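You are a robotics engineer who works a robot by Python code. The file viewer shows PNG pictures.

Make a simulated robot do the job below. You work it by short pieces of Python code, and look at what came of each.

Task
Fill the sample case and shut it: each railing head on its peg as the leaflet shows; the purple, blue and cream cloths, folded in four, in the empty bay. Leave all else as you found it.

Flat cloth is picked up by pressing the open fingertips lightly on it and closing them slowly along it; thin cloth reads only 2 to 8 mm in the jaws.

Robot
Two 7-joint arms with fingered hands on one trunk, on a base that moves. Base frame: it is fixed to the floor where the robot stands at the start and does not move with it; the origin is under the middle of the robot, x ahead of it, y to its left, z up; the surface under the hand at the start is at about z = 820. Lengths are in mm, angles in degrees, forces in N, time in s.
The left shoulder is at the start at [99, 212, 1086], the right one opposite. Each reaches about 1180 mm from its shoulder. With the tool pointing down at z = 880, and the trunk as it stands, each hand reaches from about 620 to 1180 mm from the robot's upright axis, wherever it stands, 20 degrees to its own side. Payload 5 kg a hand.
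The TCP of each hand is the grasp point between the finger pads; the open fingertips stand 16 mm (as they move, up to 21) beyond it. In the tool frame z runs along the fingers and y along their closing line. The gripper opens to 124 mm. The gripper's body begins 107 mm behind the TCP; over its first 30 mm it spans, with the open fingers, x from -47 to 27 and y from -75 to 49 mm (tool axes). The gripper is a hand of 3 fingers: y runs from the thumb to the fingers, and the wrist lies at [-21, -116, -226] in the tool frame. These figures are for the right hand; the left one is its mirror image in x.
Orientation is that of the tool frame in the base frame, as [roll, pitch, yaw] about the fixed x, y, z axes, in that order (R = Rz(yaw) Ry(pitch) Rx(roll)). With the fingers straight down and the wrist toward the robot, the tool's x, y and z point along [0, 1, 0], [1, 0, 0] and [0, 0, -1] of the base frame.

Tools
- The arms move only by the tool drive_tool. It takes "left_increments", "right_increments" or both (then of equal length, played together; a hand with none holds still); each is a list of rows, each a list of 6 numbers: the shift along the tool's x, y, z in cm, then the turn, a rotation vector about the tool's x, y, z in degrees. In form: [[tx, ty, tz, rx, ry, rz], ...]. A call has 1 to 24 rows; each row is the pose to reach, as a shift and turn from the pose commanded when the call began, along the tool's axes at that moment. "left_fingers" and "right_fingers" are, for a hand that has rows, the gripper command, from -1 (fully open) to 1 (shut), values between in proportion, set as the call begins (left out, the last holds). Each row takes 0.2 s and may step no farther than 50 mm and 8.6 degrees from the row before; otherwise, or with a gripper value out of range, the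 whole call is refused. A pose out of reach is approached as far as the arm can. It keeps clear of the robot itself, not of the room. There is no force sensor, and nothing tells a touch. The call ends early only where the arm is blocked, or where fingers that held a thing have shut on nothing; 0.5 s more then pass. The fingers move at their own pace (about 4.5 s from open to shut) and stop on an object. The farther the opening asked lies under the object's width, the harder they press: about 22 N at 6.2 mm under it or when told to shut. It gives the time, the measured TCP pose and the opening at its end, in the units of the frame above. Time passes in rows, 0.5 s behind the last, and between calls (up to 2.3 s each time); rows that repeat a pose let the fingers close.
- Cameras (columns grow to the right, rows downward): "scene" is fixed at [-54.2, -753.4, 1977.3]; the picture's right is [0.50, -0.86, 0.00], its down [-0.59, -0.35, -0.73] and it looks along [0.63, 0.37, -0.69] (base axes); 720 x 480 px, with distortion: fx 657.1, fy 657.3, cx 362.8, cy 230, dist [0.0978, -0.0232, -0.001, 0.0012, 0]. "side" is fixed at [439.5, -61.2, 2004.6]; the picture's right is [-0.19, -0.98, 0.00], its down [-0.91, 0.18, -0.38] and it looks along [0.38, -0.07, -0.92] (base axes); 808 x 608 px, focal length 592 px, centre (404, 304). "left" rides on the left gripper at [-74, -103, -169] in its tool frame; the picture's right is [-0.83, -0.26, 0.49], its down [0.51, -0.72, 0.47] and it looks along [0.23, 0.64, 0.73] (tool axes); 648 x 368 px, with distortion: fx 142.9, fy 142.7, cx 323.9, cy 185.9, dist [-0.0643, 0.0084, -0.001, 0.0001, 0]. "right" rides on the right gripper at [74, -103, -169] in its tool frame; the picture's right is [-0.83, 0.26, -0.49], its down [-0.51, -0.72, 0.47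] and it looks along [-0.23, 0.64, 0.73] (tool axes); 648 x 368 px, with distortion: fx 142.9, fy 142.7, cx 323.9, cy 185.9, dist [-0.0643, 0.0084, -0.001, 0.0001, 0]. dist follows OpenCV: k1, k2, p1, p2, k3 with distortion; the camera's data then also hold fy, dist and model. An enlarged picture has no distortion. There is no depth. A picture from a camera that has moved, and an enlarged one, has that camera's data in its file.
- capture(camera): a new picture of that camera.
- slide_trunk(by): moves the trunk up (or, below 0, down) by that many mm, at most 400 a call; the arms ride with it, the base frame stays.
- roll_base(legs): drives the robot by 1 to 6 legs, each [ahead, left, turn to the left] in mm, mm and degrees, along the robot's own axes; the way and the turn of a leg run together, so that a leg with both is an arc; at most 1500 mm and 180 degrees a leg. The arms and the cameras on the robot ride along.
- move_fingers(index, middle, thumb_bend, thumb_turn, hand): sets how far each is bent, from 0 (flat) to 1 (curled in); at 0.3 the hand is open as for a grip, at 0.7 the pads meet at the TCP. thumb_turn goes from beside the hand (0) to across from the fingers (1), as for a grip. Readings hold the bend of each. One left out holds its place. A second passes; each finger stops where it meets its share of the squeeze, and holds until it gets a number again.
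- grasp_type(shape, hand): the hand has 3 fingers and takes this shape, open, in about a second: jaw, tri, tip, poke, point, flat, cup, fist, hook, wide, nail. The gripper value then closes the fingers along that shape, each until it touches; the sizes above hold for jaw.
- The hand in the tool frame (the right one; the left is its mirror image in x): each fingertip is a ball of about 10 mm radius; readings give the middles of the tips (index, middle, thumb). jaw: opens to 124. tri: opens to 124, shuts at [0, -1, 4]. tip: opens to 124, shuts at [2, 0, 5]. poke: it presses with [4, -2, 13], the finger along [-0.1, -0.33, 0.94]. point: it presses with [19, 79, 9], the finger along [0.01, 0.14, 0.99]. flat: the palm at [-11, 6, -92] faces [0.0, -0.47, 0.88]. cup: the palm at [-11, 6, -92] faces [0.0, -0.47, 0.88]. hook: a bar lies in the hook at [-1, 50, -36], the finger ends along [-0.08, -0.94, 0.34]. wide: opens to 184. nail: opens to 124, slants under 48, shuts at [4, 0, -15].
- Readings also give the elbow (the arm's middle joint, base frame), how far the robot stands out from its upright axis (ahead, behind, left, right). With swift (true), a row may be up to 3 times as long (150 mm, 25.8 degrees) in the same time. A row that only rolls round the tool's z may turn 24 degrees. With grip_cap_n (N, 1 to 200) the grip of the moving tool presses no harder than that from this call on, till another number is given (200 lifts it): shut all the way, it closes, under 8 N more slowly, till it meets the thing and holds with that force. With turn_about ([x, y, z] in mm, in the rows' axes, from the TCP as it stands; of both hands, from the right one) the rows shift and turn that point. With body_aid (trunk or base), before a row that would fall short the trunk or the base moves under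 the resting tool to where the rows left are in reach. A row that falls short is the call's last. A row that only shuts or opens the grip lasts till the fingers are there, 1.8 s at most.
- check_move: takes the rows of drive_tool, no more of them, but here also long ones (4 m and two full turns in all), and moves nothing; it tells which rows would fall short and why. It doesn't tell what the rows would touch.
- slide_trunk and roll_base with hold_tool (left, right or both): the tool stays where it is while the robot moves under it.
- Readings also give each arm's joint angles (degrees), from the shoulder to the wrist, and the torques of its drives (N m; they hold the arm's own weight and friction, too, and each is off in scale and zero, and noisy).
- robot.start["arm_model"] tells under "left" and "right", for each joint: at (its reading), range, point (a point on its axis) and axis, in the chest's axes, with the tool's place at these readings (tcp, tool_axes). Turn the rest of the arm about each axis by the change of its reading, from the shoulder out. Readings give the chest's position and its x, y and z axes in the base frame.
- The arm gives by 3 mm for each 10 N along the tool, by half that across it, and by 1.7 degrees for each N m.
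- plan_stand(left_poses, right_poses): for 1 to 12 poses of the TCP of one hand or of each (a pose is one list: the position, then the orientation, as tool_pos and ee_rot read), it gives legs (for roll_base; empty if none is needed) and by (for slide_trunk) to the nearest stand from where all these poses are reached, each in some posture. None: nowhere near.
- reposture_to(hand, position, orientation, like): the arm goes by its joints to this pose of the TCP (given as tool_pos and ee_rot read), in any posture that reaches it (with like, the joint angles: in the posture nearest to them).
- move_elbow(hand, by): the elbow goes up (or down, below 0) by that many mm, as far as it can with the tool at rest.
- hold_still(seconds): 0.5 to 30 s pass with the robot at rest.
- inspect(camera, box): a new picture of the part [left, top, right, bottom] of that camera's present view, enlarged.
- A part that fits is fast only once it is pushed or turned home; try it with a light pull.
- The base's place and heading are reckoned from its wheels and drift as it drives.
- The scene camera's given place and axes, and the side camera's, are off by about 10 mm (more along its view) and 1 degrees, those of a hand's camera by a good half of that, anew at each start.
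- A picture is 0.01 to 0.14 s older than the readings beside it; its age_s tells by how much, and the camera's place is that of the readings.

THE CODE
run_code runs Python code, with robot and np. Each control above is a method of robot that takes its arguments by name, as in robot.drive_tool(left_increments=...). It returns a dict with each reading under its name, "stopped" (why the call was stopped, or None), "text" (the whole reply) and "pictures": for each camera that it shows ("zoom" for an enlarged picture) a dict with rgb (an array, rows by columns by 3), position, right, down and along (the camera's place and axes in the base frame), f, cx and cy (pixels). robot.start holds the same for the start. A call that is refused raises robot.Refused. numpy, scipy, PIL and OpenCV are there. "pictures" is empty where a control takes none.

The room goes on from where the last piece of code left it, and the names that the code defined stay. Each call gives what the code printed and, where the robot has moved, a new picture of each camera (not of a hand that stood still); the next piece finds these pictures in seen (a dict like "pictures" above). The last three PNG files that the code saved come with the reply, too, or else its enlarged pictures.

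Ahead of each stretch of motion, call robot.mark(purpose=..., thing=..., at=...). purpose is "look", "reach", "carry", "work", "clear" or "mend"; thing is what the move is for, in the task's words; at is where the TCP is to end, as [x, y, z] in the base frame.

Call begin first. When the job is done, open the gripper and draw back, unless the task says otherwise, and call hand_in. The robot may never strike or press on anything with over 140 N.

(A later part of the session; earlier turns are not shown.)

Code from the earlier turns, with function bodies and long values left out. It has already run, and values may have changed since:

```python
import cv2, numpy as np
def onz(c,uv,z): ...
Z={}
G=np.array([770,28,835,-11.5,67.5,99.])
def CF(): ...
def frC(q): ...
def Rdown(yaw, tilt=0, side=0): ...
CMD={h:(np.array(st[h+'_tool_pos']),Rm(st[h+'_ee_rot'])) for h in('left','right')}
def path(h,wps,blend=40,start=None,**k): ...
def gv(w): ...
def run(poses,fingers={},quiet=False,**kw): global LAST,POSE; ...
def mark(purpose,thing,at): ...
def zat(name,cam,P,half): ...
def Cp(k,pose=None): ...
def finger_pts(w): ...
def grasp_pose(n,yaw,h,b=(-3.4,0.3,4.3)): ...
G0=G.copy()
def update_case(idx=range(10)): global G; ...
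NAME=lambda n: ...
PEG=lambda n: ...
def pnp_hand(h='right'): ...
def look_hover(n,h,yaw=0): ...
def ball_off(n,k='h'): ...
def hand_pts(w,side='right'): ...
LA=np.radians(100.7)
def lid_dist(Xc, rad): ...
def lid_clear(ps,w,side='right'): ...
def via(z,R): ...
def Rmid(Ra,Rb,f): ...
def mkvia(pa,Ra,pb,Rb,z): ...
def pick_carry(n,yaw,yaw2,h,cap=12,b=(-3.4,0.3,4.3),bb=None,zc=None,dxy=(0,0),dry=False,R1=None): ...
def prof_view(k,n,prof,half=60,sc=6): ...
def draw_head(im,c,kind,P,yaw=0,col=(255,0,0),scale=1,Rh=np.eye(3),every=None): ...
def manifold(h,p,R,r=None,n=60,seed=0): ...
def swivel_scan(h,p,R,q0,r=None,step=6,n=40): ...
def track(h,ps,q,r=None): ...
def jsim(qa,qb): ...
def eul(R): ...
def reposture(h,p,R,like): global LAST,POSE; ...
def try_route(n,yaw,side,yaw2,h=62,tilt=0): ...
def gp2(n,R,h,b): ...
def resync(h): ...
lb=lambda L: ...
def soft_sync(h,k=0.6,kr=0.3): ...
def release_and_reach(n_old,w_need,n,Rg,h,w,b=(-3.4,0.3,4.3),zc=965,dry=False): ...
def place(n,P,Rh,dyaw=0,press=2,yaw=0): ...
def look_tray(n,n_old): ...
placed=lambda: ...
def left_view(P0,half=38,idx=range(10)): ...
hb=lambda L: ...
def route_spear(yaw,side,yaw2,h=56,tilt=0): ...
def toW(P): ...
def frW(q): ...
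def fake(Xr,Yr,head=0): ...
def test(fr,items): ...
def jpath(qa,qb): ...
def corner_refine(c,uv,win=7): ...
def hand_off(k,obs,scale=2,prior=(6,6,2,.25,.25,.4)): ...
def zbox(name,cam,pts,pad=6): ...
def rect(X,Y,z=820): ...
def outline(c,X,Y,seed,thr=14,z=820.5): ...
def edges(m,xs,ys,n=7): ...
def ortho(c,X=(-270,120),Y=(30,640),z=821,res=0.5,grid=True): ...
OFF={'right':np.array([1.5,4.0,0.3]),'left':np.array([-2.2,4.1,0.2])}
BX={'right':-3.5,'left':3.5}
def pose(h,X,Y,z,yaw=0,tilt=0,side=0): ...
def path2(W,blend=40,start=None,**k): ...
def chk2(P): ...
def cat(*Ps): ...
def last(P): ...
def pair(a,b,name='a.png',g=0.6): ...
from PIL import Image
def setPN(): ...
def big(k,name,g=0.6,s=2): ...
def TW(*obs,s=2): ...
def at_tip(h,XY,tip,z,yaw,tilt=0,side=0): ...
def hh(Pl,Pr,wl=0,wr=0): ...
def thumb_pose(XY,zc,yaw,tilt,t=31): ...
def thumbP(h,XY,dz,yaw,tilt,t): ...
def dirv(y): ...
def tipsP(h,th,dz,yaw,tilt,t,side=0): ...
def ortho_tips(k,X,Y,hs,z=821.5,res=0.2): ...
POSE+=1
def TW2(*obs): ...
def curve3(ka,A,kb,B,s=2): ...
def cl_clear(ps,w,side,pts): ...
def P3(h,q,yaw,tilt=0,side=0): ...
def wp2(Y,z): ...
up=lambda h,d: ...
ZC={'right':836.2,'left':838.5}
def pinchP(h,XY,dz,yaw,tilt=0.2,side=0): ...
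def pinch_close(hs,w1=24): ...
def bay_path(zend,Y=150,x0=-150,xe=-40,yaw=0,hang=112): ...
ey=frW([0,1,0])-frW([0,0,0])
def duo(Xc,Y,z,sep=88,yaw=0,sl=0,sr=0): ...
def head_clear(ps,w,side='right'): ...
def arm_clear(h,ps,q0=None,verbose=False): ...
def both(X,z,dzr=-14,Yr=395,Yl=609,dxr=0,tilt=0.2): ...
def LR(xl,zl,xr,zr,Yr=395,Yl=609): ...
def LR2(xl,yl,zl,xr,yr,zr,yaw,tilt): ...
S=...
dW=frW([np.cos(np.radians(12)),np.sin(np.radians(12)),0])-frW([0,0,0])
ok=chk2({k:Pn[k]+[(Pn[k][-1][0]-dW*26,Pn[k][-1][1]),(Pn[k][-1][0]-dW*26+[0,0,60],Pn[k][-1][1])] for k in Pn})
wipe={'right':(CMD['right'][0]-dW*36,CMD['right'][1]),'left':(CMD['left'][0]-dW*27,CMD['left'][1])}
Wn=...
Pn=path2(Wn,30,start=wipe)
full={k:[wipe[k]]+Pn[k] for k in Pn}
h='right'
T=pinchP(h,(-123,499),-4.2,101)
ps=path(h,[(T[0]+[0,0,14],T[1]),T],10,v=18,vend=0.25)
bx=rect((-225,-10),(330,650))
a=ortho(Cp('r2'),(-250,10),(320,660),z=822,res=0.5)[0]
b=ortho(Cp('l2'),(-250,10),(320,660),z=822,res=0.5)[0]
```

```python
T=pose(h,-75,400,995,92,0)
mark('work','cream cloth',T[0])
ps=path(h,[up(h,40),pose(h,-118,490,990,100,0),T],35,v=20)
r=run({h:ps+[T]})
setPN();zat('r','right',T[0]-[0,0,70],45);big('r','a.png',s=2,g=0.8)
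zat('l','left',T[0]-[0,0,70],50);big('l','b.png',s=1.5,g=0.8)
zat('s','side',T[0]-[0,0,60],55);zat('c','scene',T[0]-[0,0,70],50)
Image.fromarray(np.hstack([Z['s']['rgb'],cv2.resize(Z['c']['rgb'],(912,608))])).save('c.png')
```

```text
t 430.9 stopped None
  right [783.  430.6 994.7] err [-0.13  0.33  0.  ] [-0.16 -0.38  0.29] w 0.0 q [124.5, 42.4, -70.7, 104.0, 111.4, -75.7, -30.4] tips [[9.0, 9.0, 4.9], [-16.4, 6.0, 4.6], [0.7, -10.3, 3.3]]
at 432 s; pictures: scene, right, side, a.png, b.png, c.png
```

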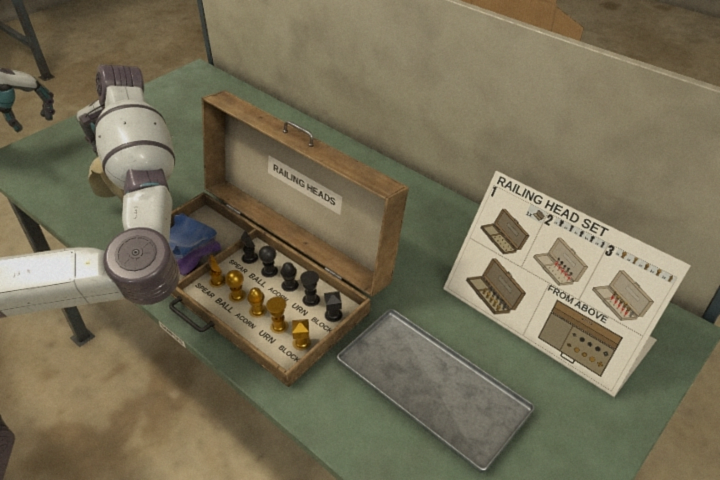

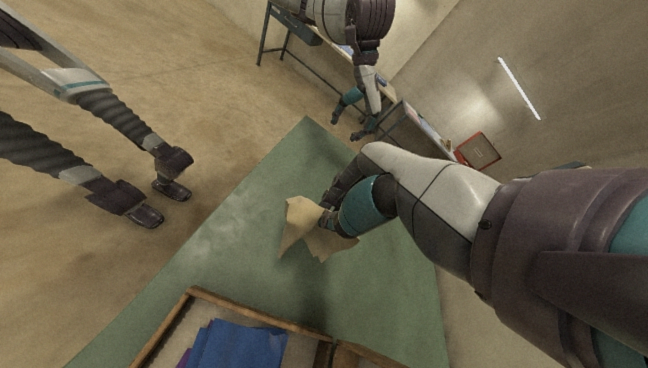

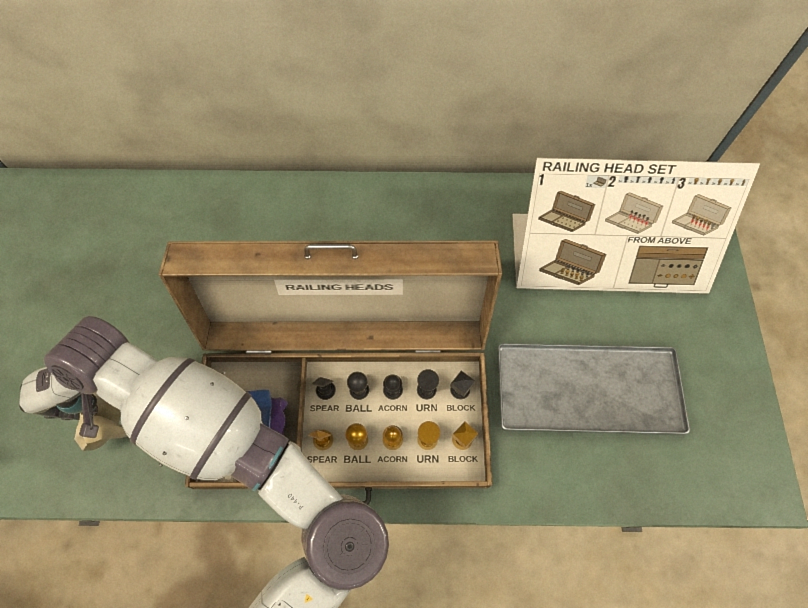

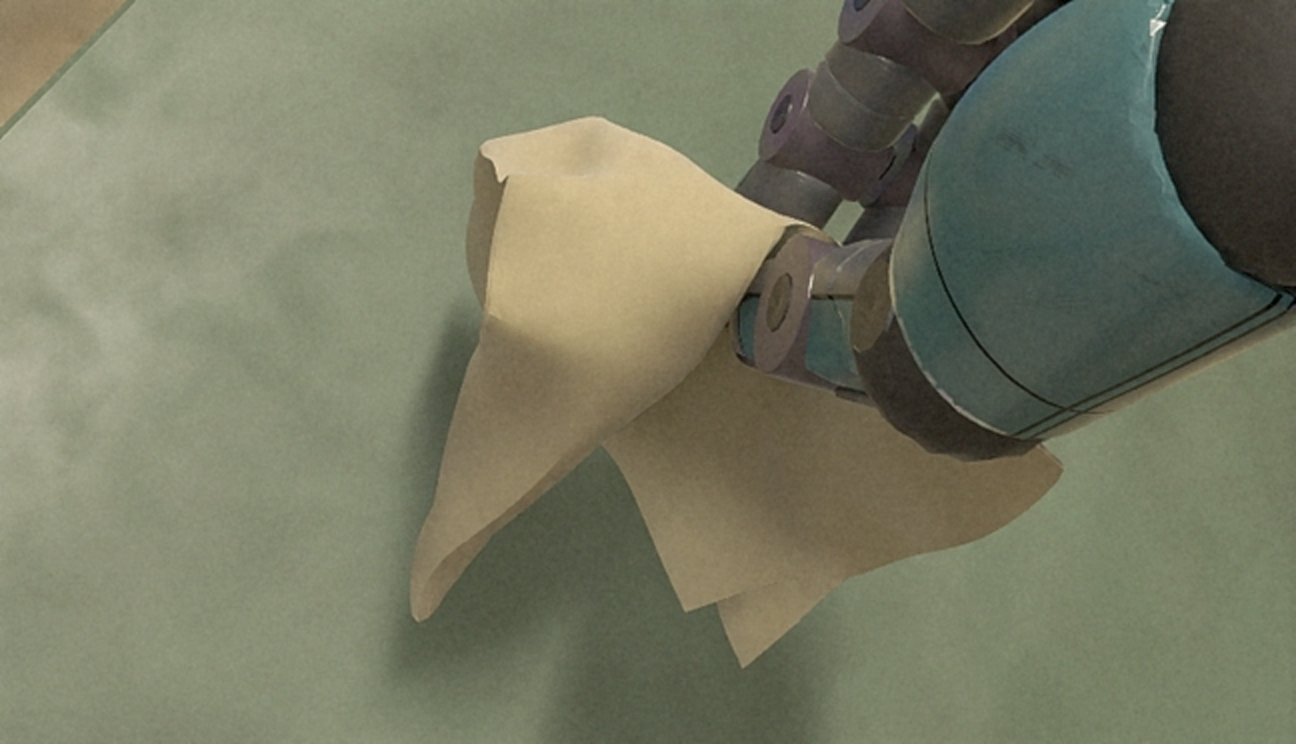

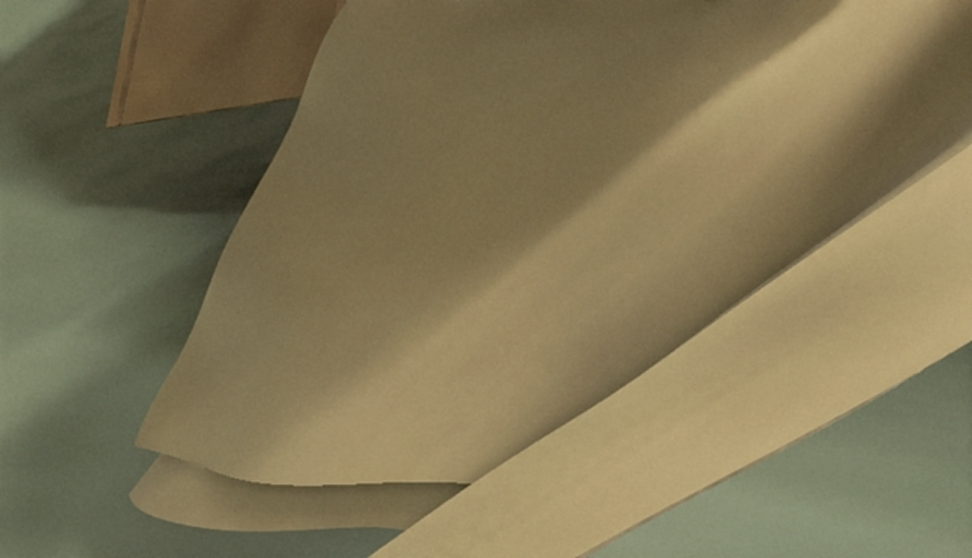

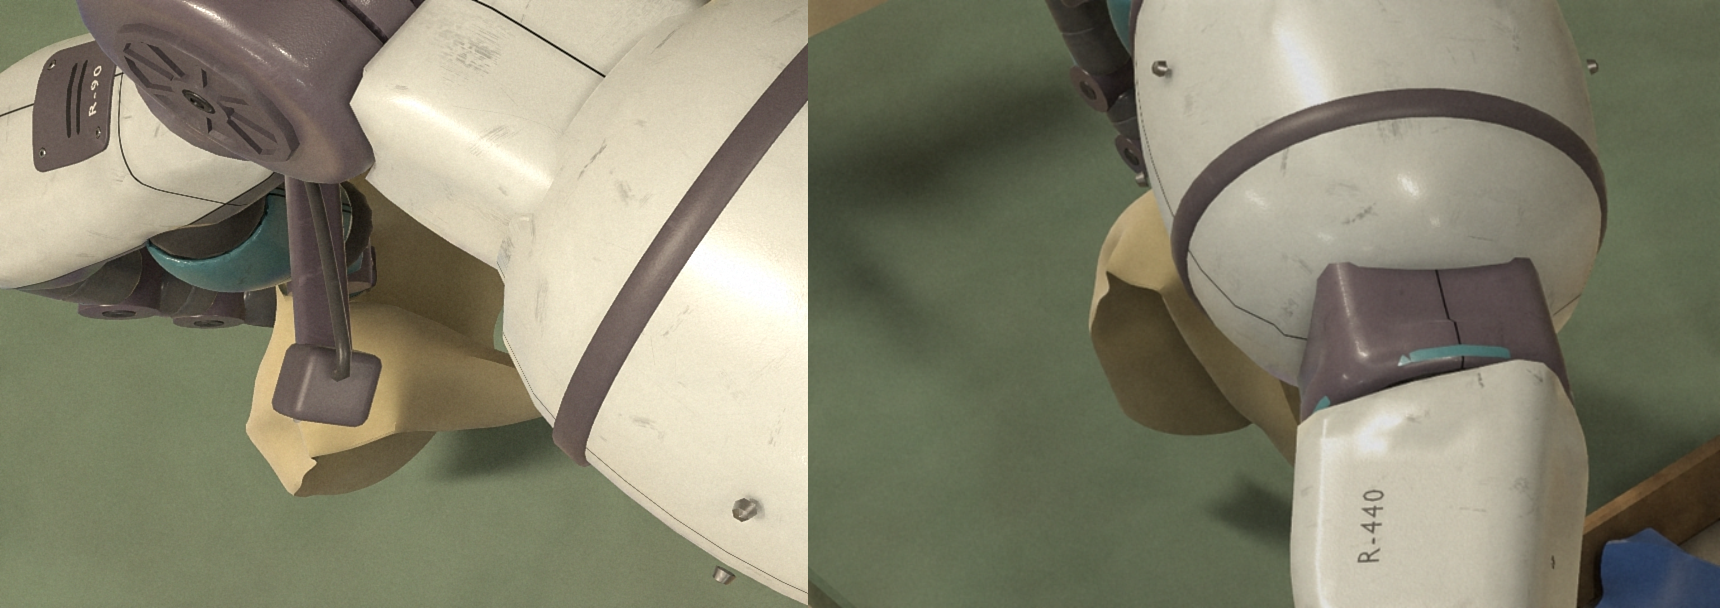

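```python
bx=[frW([x,y,z]) for x in(-150,-5) for y in(340,440) for z in(835,1010)]
zbox('l','left',bx);big('l','a.png',s=2,g=0.8)
robot.capture(camera='left')
zat('l3','left',T[0],22);big('l3','b.png',s=1.5,g=0.7)
c=Cp('r')
for n,uv in dict(foldcorner=(422,620),outer=(686,610),inner=(744,666),notch=(604,447),ridge_far=(1062,468),ridge_near=(500,180)).items():
    print(n,[toW(onz(c,np.array(uv)/2,z)).round() for z in(850,870,890,970,985)])
```

```text
foldcorner [array([-88., 343., 850.]), array([-92., 340., 870.]), array([-96., 337., 890.]), array([-113.,  324.,  970.]), array([-116.,  321.,  985.])]
outer [array([-21., 374., 850.]), array([-30., 369., 870.]), array([-38., 363., 890.]), array([-72., 342., 970.]), array([-78., 339., 985.])]
inner [array([  1., 368., 850.]), array([ -9., 363., 870.]), array([-19., 358., 890.]), array([-58., 339., 970.]), array([-66., 335., 985.])]
notch [array([-62., 402., 850.]), array([-68., 395., 870.]), array([-74., 388., 890.]), array([-97., 360., 970.]), array([-102.,  355.,  985.])]
ridge_far [array([100., 475., 850.]), array([ 84., 464., 870.]), array([ 68., 452., 890.]), array([  3., 405., 970.]), array([ -9., 396., 985.])]
ridge_near [array([-127.,  459.,  850.]), array([-129.,  448.,  870.]), array([-130.,  437.,  890.]), array([-137.,  395.,  970.]), array([-139.,  387.,  985.])]
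at 432 s; pictures: a.png, b.png
```

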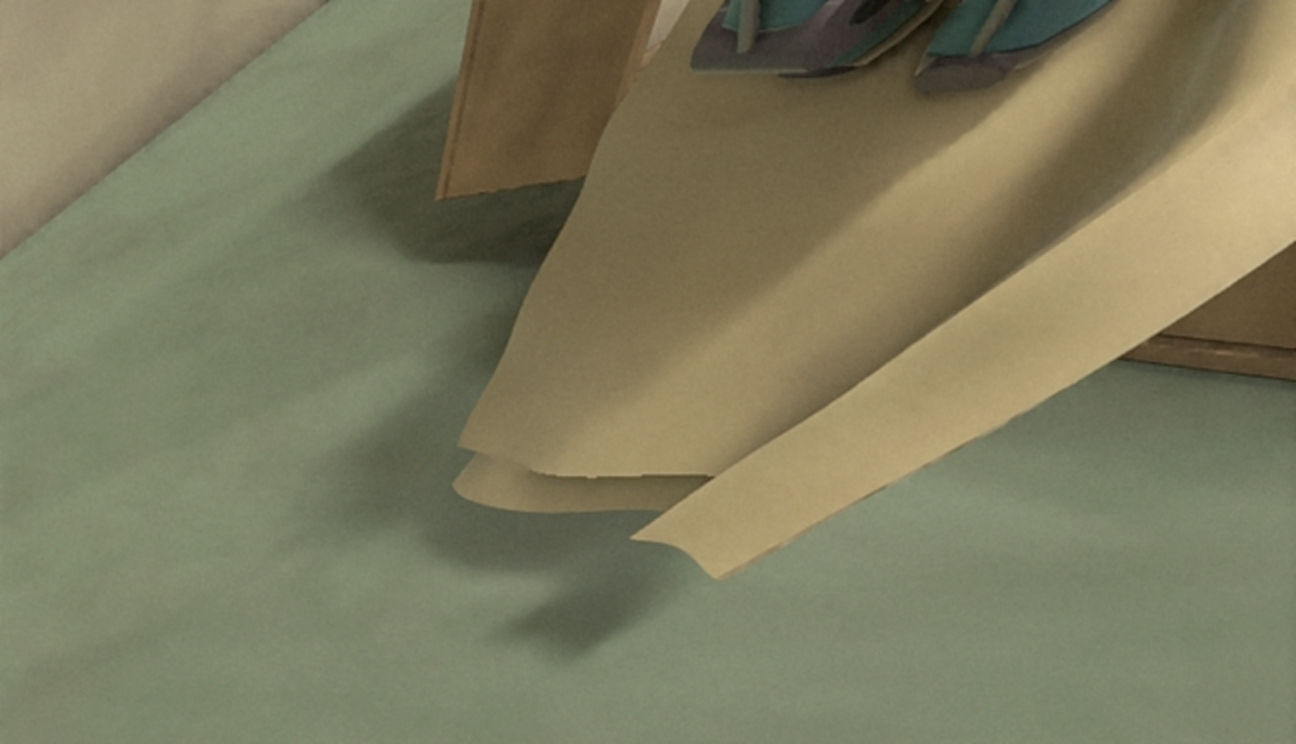

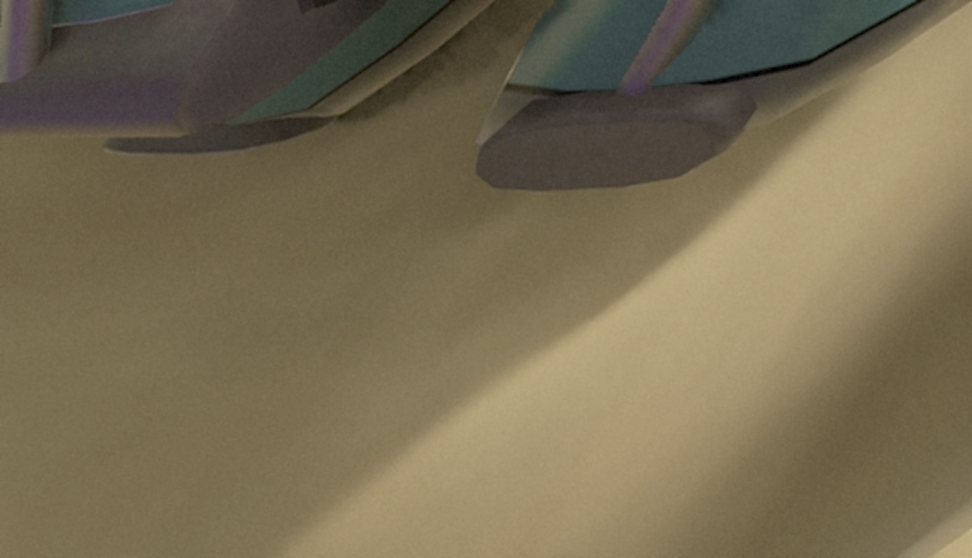

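```python
c=Cp('l')
for n,uv in dict(g1=(632,540),g2=(720,580),outer=(460,445),inner=(455,487),hid=(715,476)).items():
    print(n,[toW(onz(c,np.array(uv)/2,z)).round() for z in(845,855,865,875)])
zbox('r3','right',rect((-190,70),(50,255),845));big('r3','a.png',s=1.5,g=0.55)
zbox('c3','scene',rect((-190,70),(50,255),845));big('c3','b.png',s=1.3,g=0.55)
```

```text
g1 [array([-90., 398., 845.]), array([-94., 408., 855.]), array([-98., 418., 865.]), array([-102.,  428.,  875.])]
g2 [array([-118.,  401.,  845.]), array([-121.,  411.,  855.]), array([-124.,  421.,  865.]), array([-127.,  431.,  875.])]
outer [array([-10., 383., 845.]), array([-17., 394., 855.]), array([-24., 404., 865.]), array([-31., 415., 875.])]
inner [array([-29., 403., 845.]), array([-35., 413., 855.]), array([-42., 423., 865.]), array([-48., 433., 875.])]
hid [array([-82., 364., 845.]), array([-86., 375., 855.]), array([-91., 386., 865.]), array([-95., 397., 875.])]
at 432 s; pictures: a.png, b.png
```

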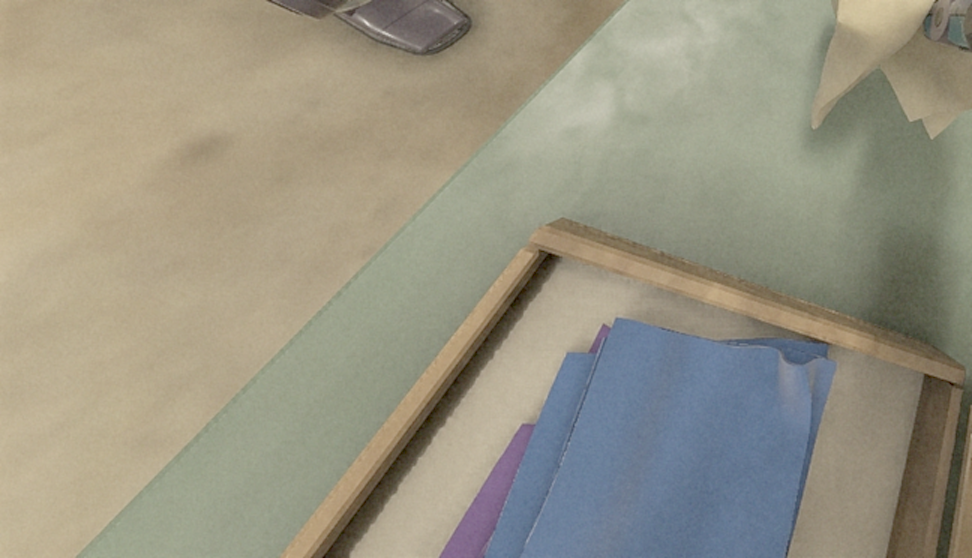

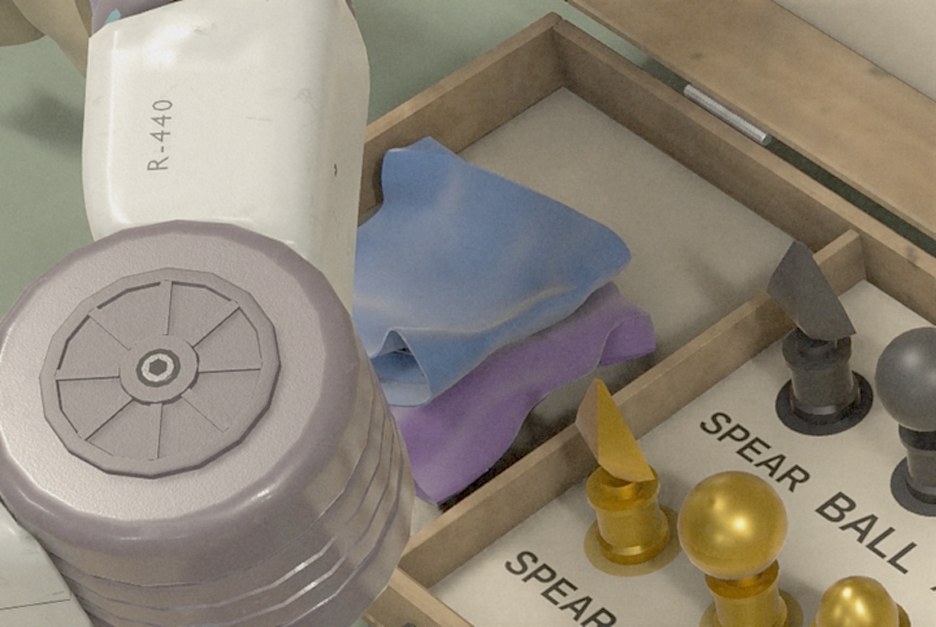

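```python
wps=[pose(h,-66,315,958,90,0),pose(h,-65,245,938,90,0),pose(h,-65,190,912,90,0),pose(h,-65,148,893,90,0),pose(h,-65,116,880,90,0)]
pB=path(h,wps,30,v=16,vend=0.25)
wp=(wps[-1][0]-ey*18,wps[-1][1])
print(head_clear(pB,8),head_clear([wp],22))
assert chk2({h:pB+[wp]})
mark('carry','cream cloth',wps[-1][0])
r=run({h:pB})
setPN()
zbox('r','right',rect((-170,50),(70,255),850));big('r','a.png',s=2,g=0.8)
a=ortho(Cp('r'),(-190,70),(50,265),z=856,res=0.3)[0];Image.fromarray(a).save('b.png')
zbox('s','side',rect((-190,70),(50,255),850));big('s','c.png',s=1,g=0.9)
```

```text
{'gold': 25.7, 'black': 44.9, 'divider': 36.9, 'leftwall': 48.0, 'front': 97.5, 'back': 102.2} {'gold': 10.6, 'black': 37.8, 'divider': 14.9, 'leftwall': 104.7, 'front': 97.5, 'back': 102.2}
23 rows: every row is in reach
t 437.2 stopped None
  right [735.4 150.1 880.3] err [-0.01 -0.15  0.6 ] [ 0.08 -0.12  0.09] w 0.0 q [111.7, 65.9, -68.1, 98.2, 117.2, -80.0, -60.0] tips [[9.0, 9.0, 4.9], [-16.4, 6.0, 4.6], [-0.1, -10.6, 2.9]]
at 438 s; pictures: scene, right, side, a.png, b.png, c.png
```

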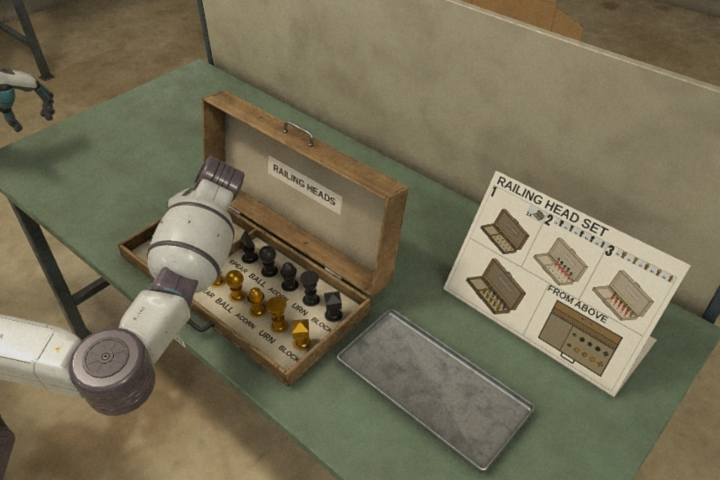

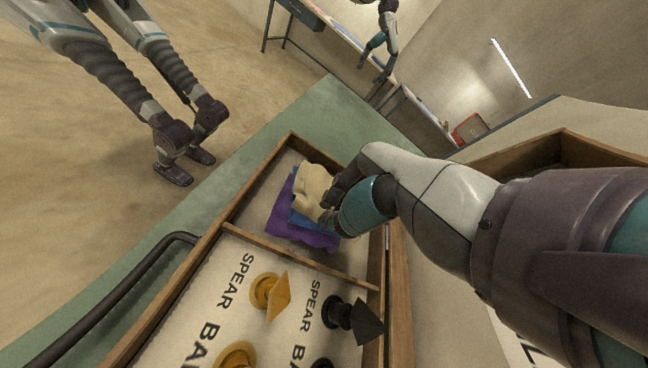

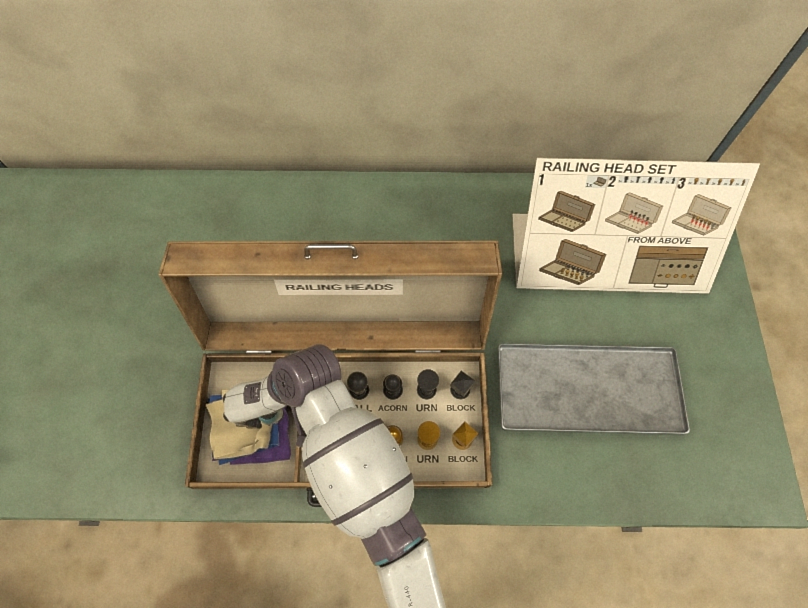

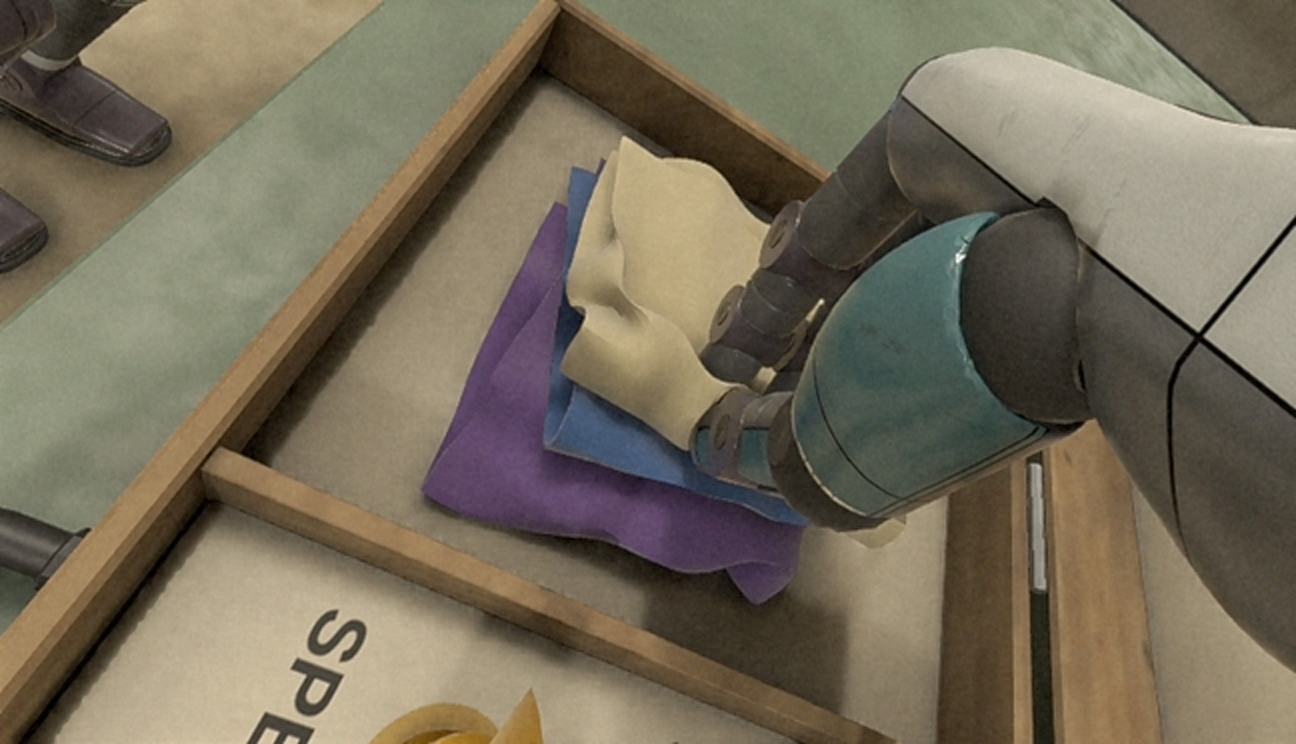

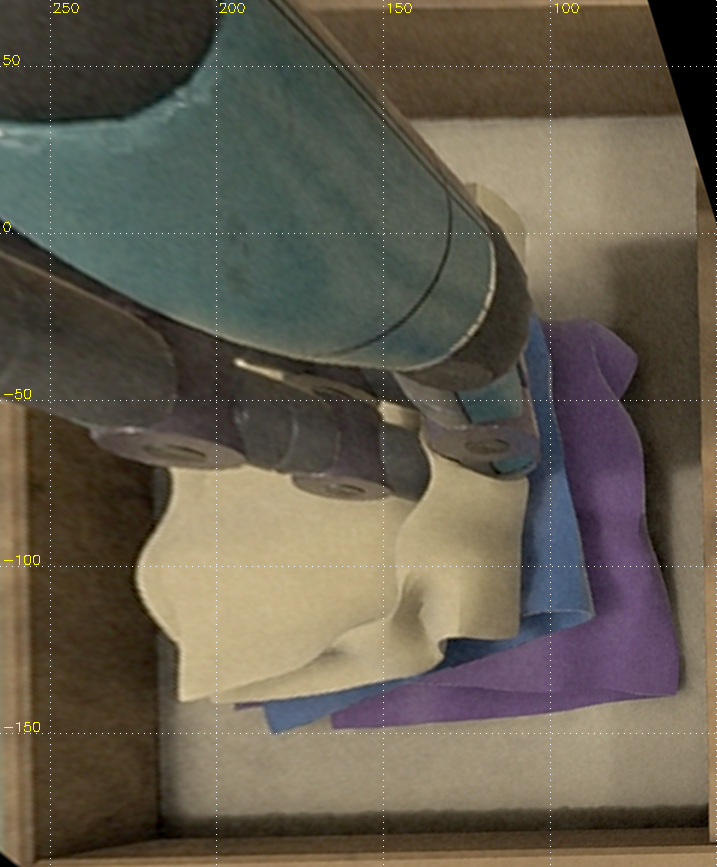

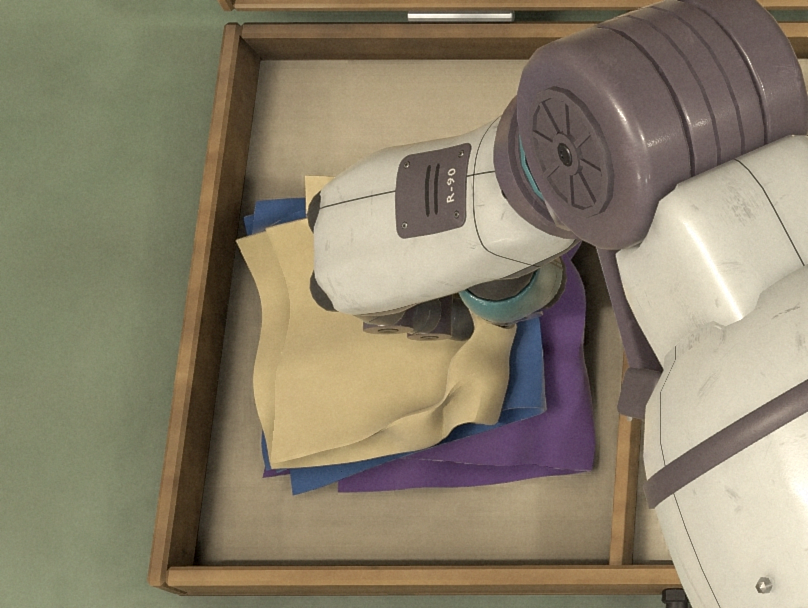

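```python
print(G,G0,np.degrees(LA))
HX,HZ=72.5,866.
bar0=np.array([158.,1143.]);RB=np.linalg.norm(bar0-[HX,HZ]);a0=np.degrees(np.arctan2(bar0[1]-HZ,-(bar0[0]-HX)));print(RB,a0,a0-np.degrees(LA))
YC=G[3] if len(G)>3 else G[2]
def lidpose(phi,tilt,Y=-36,rb=None,da=None,back=0):
    a=np.radians(phi+(a0-np.degrees(LA) if da is None else da));rb=RB if rb is None else rb
    q=[HX-rb*np.cos(a),Y,HZ+rb*np.sin(a)];exc,eyc=CF();R=Rdown(np.degrees(np.arctan2(exc[1],exc[0])),tilt)
    return frC(q)-R@[BX['right'],0,back]-OFF['right'],R
for t0,t1 in[(10,65),(0,75),(15,60)]:
    arc=[lidpose(ph,t0+(t1-t0)*(100.7-ph)/100.7) for ph in np.linspace(100.7,0,11)]
    pre=[pose(h,-65,105,960,90,0),pose(h,-20,20,1140,45,0),lidpose(100.7,t0,back=70)]
    print(t0,t1,end=' ');chk2({h:pre+arc+[lidpose(0,t1,back=60)]})
arc=[lidpose(ph,10+55*(100.7-ph)/100.7) for ph in np.linspace(100.7,0,11)]
_=arm_clear(h,pre+arc,verbose=True)
zat('c','scene',frC([158,-36,1135]),22);zat('s','side',frC([158,-36,1135]),26)
Image.fromarray(np.hstack([Z['s']['rgb'],cv2.resize(Z['c']['rgb'],(912,608))])).save('c.png')
```

```text
[782.76  33.21 834.09 -10.91  68.37 100.52] [780.48  26.78 834.09 -11.69  68.37 100.52] 100.7
289.8952396987574 107.15358749698218 6.4535874969821805
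10 65 15 rows: every row is in reach
0 75 15 rows: every row is in reach
15 60 15 rows: every row is in reach
[-69. 101. 960.] [ -48.  -15. 1186.] [-435. -192. 1061.] [118.  65. -66.  96. 120. -87. -57.] 0.0 114.0
[ -23.   18. 1140.] [ -90.  -79. 1366.] [-443. -195. 1125.] [133.  66. -63.  89. 105. -88. -18.] 0.0 255.0
[ 141.  -28. 1210.] [ -30.  -51. 1399.] [-384. -155. 1153.] [138.  57. -66.  78.  72. -74.  18.] 0.01 247.0
[ 159.  -28. 1143.] [   6.  -51. 1345.] [-372. -149. 1136.] [134.  56. -68.  76.  73. -74.  17.] 0.0 183.0
[ 109.  -28. 1153.] [ -63.  -52. 1340.] [-425. -186. 1123.] [133.  64. -67.  88.  72. -71.  23.] 0.0 217.0
[  58.  -29. 1155.] [-131.  -53. 1325.] [-484. -215. 1112.] [131.  72. -66. 100.  70. -66.  28.] 0.0 256.0
[   8.  -30. 1148.] [-197.  -54. 1299.] [-550. -236. 1103.] [129.  80. -66. 110.  68. -60.  33.] 0.0 296.0
[ -41.  -31. 1132.] [-258.  -54. 1262.] [-621. -248. 1097.] [128.  89. -67. 120.  64. -52.  39.] 0.0 338.0
[ -85.  -31. 1108.] [-315.  -55. 1217.] [-694. -249. 1094.] [127.  98. -71. 128.  56. -43.  46.] 0.0 380.0
[-125.  -32. 1077.] [-364.  -56. 1163.] [-759. -240. 1085.] [129. 106. -79. 135.  42. -35.  57.] 0.01 418.0
[-159.  -32. 1039.] [-405.  -57. 1102.] [-812. -225. 1050.] [137. 113. -95. 140.  23. -28.  67.] 0.01 447.0
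[-186.  -33.  995.] [-437.  -57. 1034.] [-853. -198.  979.] [ 151.  120. -114.  142.    7.  -23.   72.] 0.01 465.0
[-205.  -33.  948.] [-458.  -57.  963.] [-885. -146.  885.] [ 164.  131. -130.  142.   -5.  -16.   69.] 0.0 473.0
[-215.  -33.  898.] [-468.  -57.  889.] [-905.  -92.  823.] [ 169.  140. -140.  138.  -41.   -7.   95.] 0.06 475.0
at 438 s; pictures: scene, side, c.png
```

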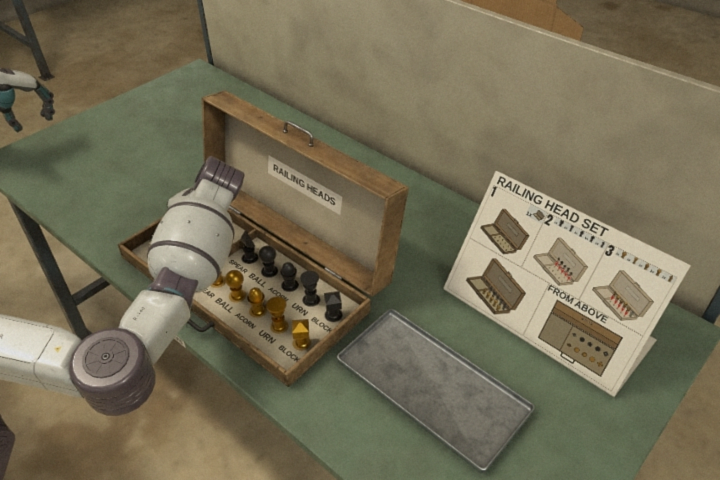

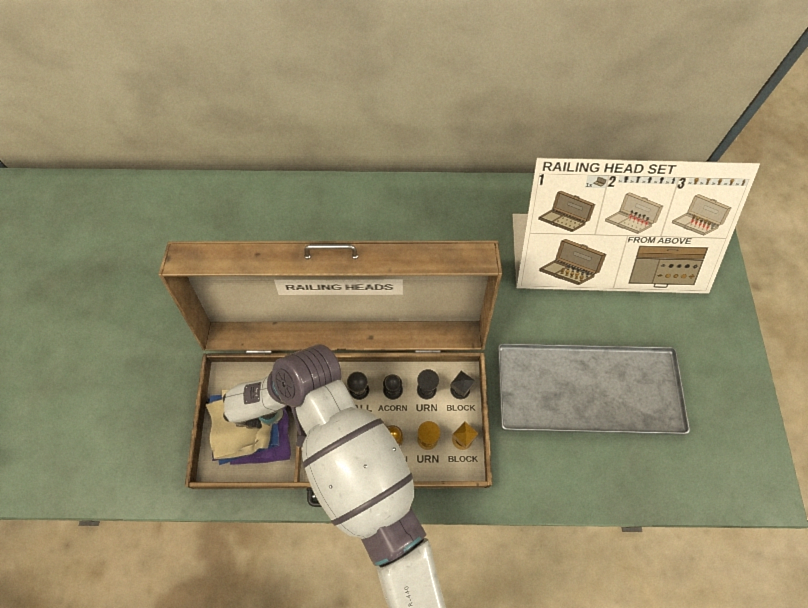

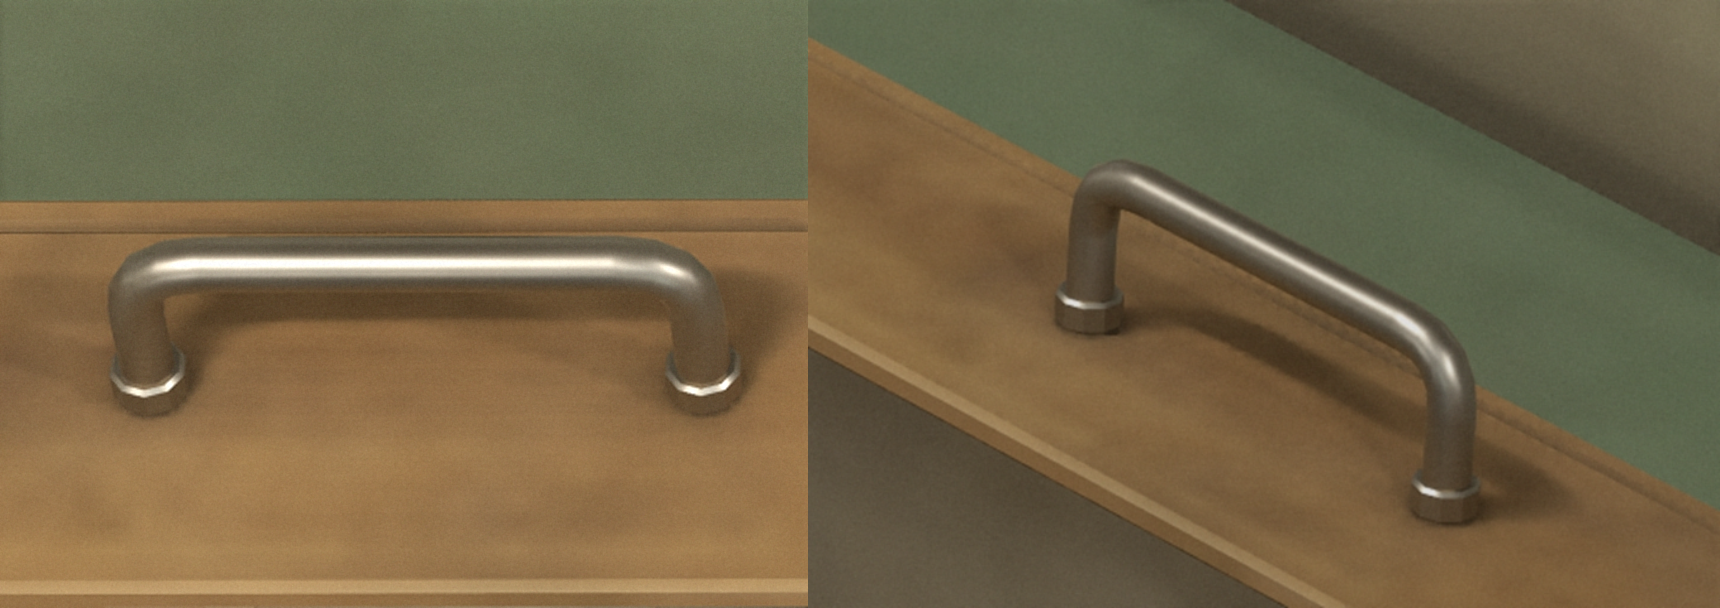

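```python
wp=(CMD[h][0]-ey*15,CMD[h][1])
print(head_clear([wp],22))
mark('clear','cream cloth',wp[0])
run({h:path(h,[wp],v=5)},{h:gv(22)})
run({h:path(h,[(wp[0]+[0,0,55]+ey*6,wp[1])],v=25)})
mark('reach','lid handle',lidpose(100.7,10)[0])
r=robot.slide_trunk(by=170);LAST=r;POSE+=1
print(r['text'])
for k in('left','right'): resync(k);print(k,toW(CMD[k][0]).round(1))
setPN()
zbox('s','side',rect((-190,70),(50,255),850));big('s','a.png',s=1,g=0.9)
zbox('r','right',rect((-190,70),(50,255),850));big('r','b.png',s=2,g=0.8)
zbox('c','scene',rect((-190,70),(50,255),850));big('c','c.png',s=1.3,g=0.7)
```

```text
{'gold': 12.7, 'black': 38.7, 'divider': 17.4, 'leftwall': 102.0, 'front': 97.5, 'back': 102.2}
t 438.9 stopped None
  right [732.2 135.5 880.1] err [-0.17 -0.06  0.4 ] [ 0.08 -0.12  0.09] w 23.8 q [112.5, 66.9, -69.3, 97.2, 118.0, -80.3, -61.8] tips [[7.6, 21.5, 5.3], [-16.5, 21.0, 5.0], [0.0, -22.1, 2.4]]
t 440.3 stopped None
  right [733.6 141.7 935.1] err [0.02 0.26 0.4 ] [-0.02 -0.1   0.19] w 23.8 q [115.6, 65.6, -66.5, 96.9, 118.9, -84.6, -58.0] tips [[7.6, 21.5, 5.3], [-16.5, 21.0, 5.0], [0.0, -22.1, 2.4]]
t: 443.0
left_tool_pos: [836.8, 768.9, 1119.2]
left_ee_rot: [179.8, 0.0, 78.6]
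left_grip_width: 57.3
left_shape: jaw
left_bend: [0.51, 0.5, 0.52, 1.0]
left_fingertips: [[-8.4, 38.7, 5.3], [15.3, 39.9, 5.3], [-0.5, -41.0, 4.6]]
left_joint angles: [87.3, 63.3, -41.4, 124.0, 61.2, -92.0, 48.7]
left_joint torques: [22.22, 8.78, 16.19, -1.86, -0.57, 0.87, -0.05]
left_elbow: [539.9, 1167.9, 1154.9]
right_tool_pos: [734.6, 141.5, 1103.5]
right_ee_rot: [-180.0, 0.3, 168.5]
right_grip_width: 23.8
right_shape: jaw
right_bend: [0.63, 0.63, 0.62, 1.0]
right_fingertips: [[7.6, 21.5, 5.3], [-16.5, 21.0, 5.0], [0.0, -22.1, 2.4]]
right_joint angles: [85.6, 52.6, -32.9, 91.9, 103.8, -101.1, -53.6]
right_joint torques: [38.18, 8.39, 13.23, 6.32, 0.99, 0.48, 0.17]
right_elbow: [346.2, -26.0, 1115.9]
trunk travel left (down, up): [-442.0, 122.0]
robot x, y, heading: [125.9, 614.5, -12.0]
stands out: [770.0, 260.0, 720.0, 670.0]
chest position: [177.7, 603.0, 1256.2]
chest axes: [[0.8748, -0.1868, -0.447], [0.2088, 0.978, 0.0], [0.4372, -0.0933, 0.8945]]
left [ -95.2  738.1 1119.2]
right [ -68.2  103.  1103.5]
at 443 s; pictures: scene, right, left, side, a.png, b.png, c.png
```

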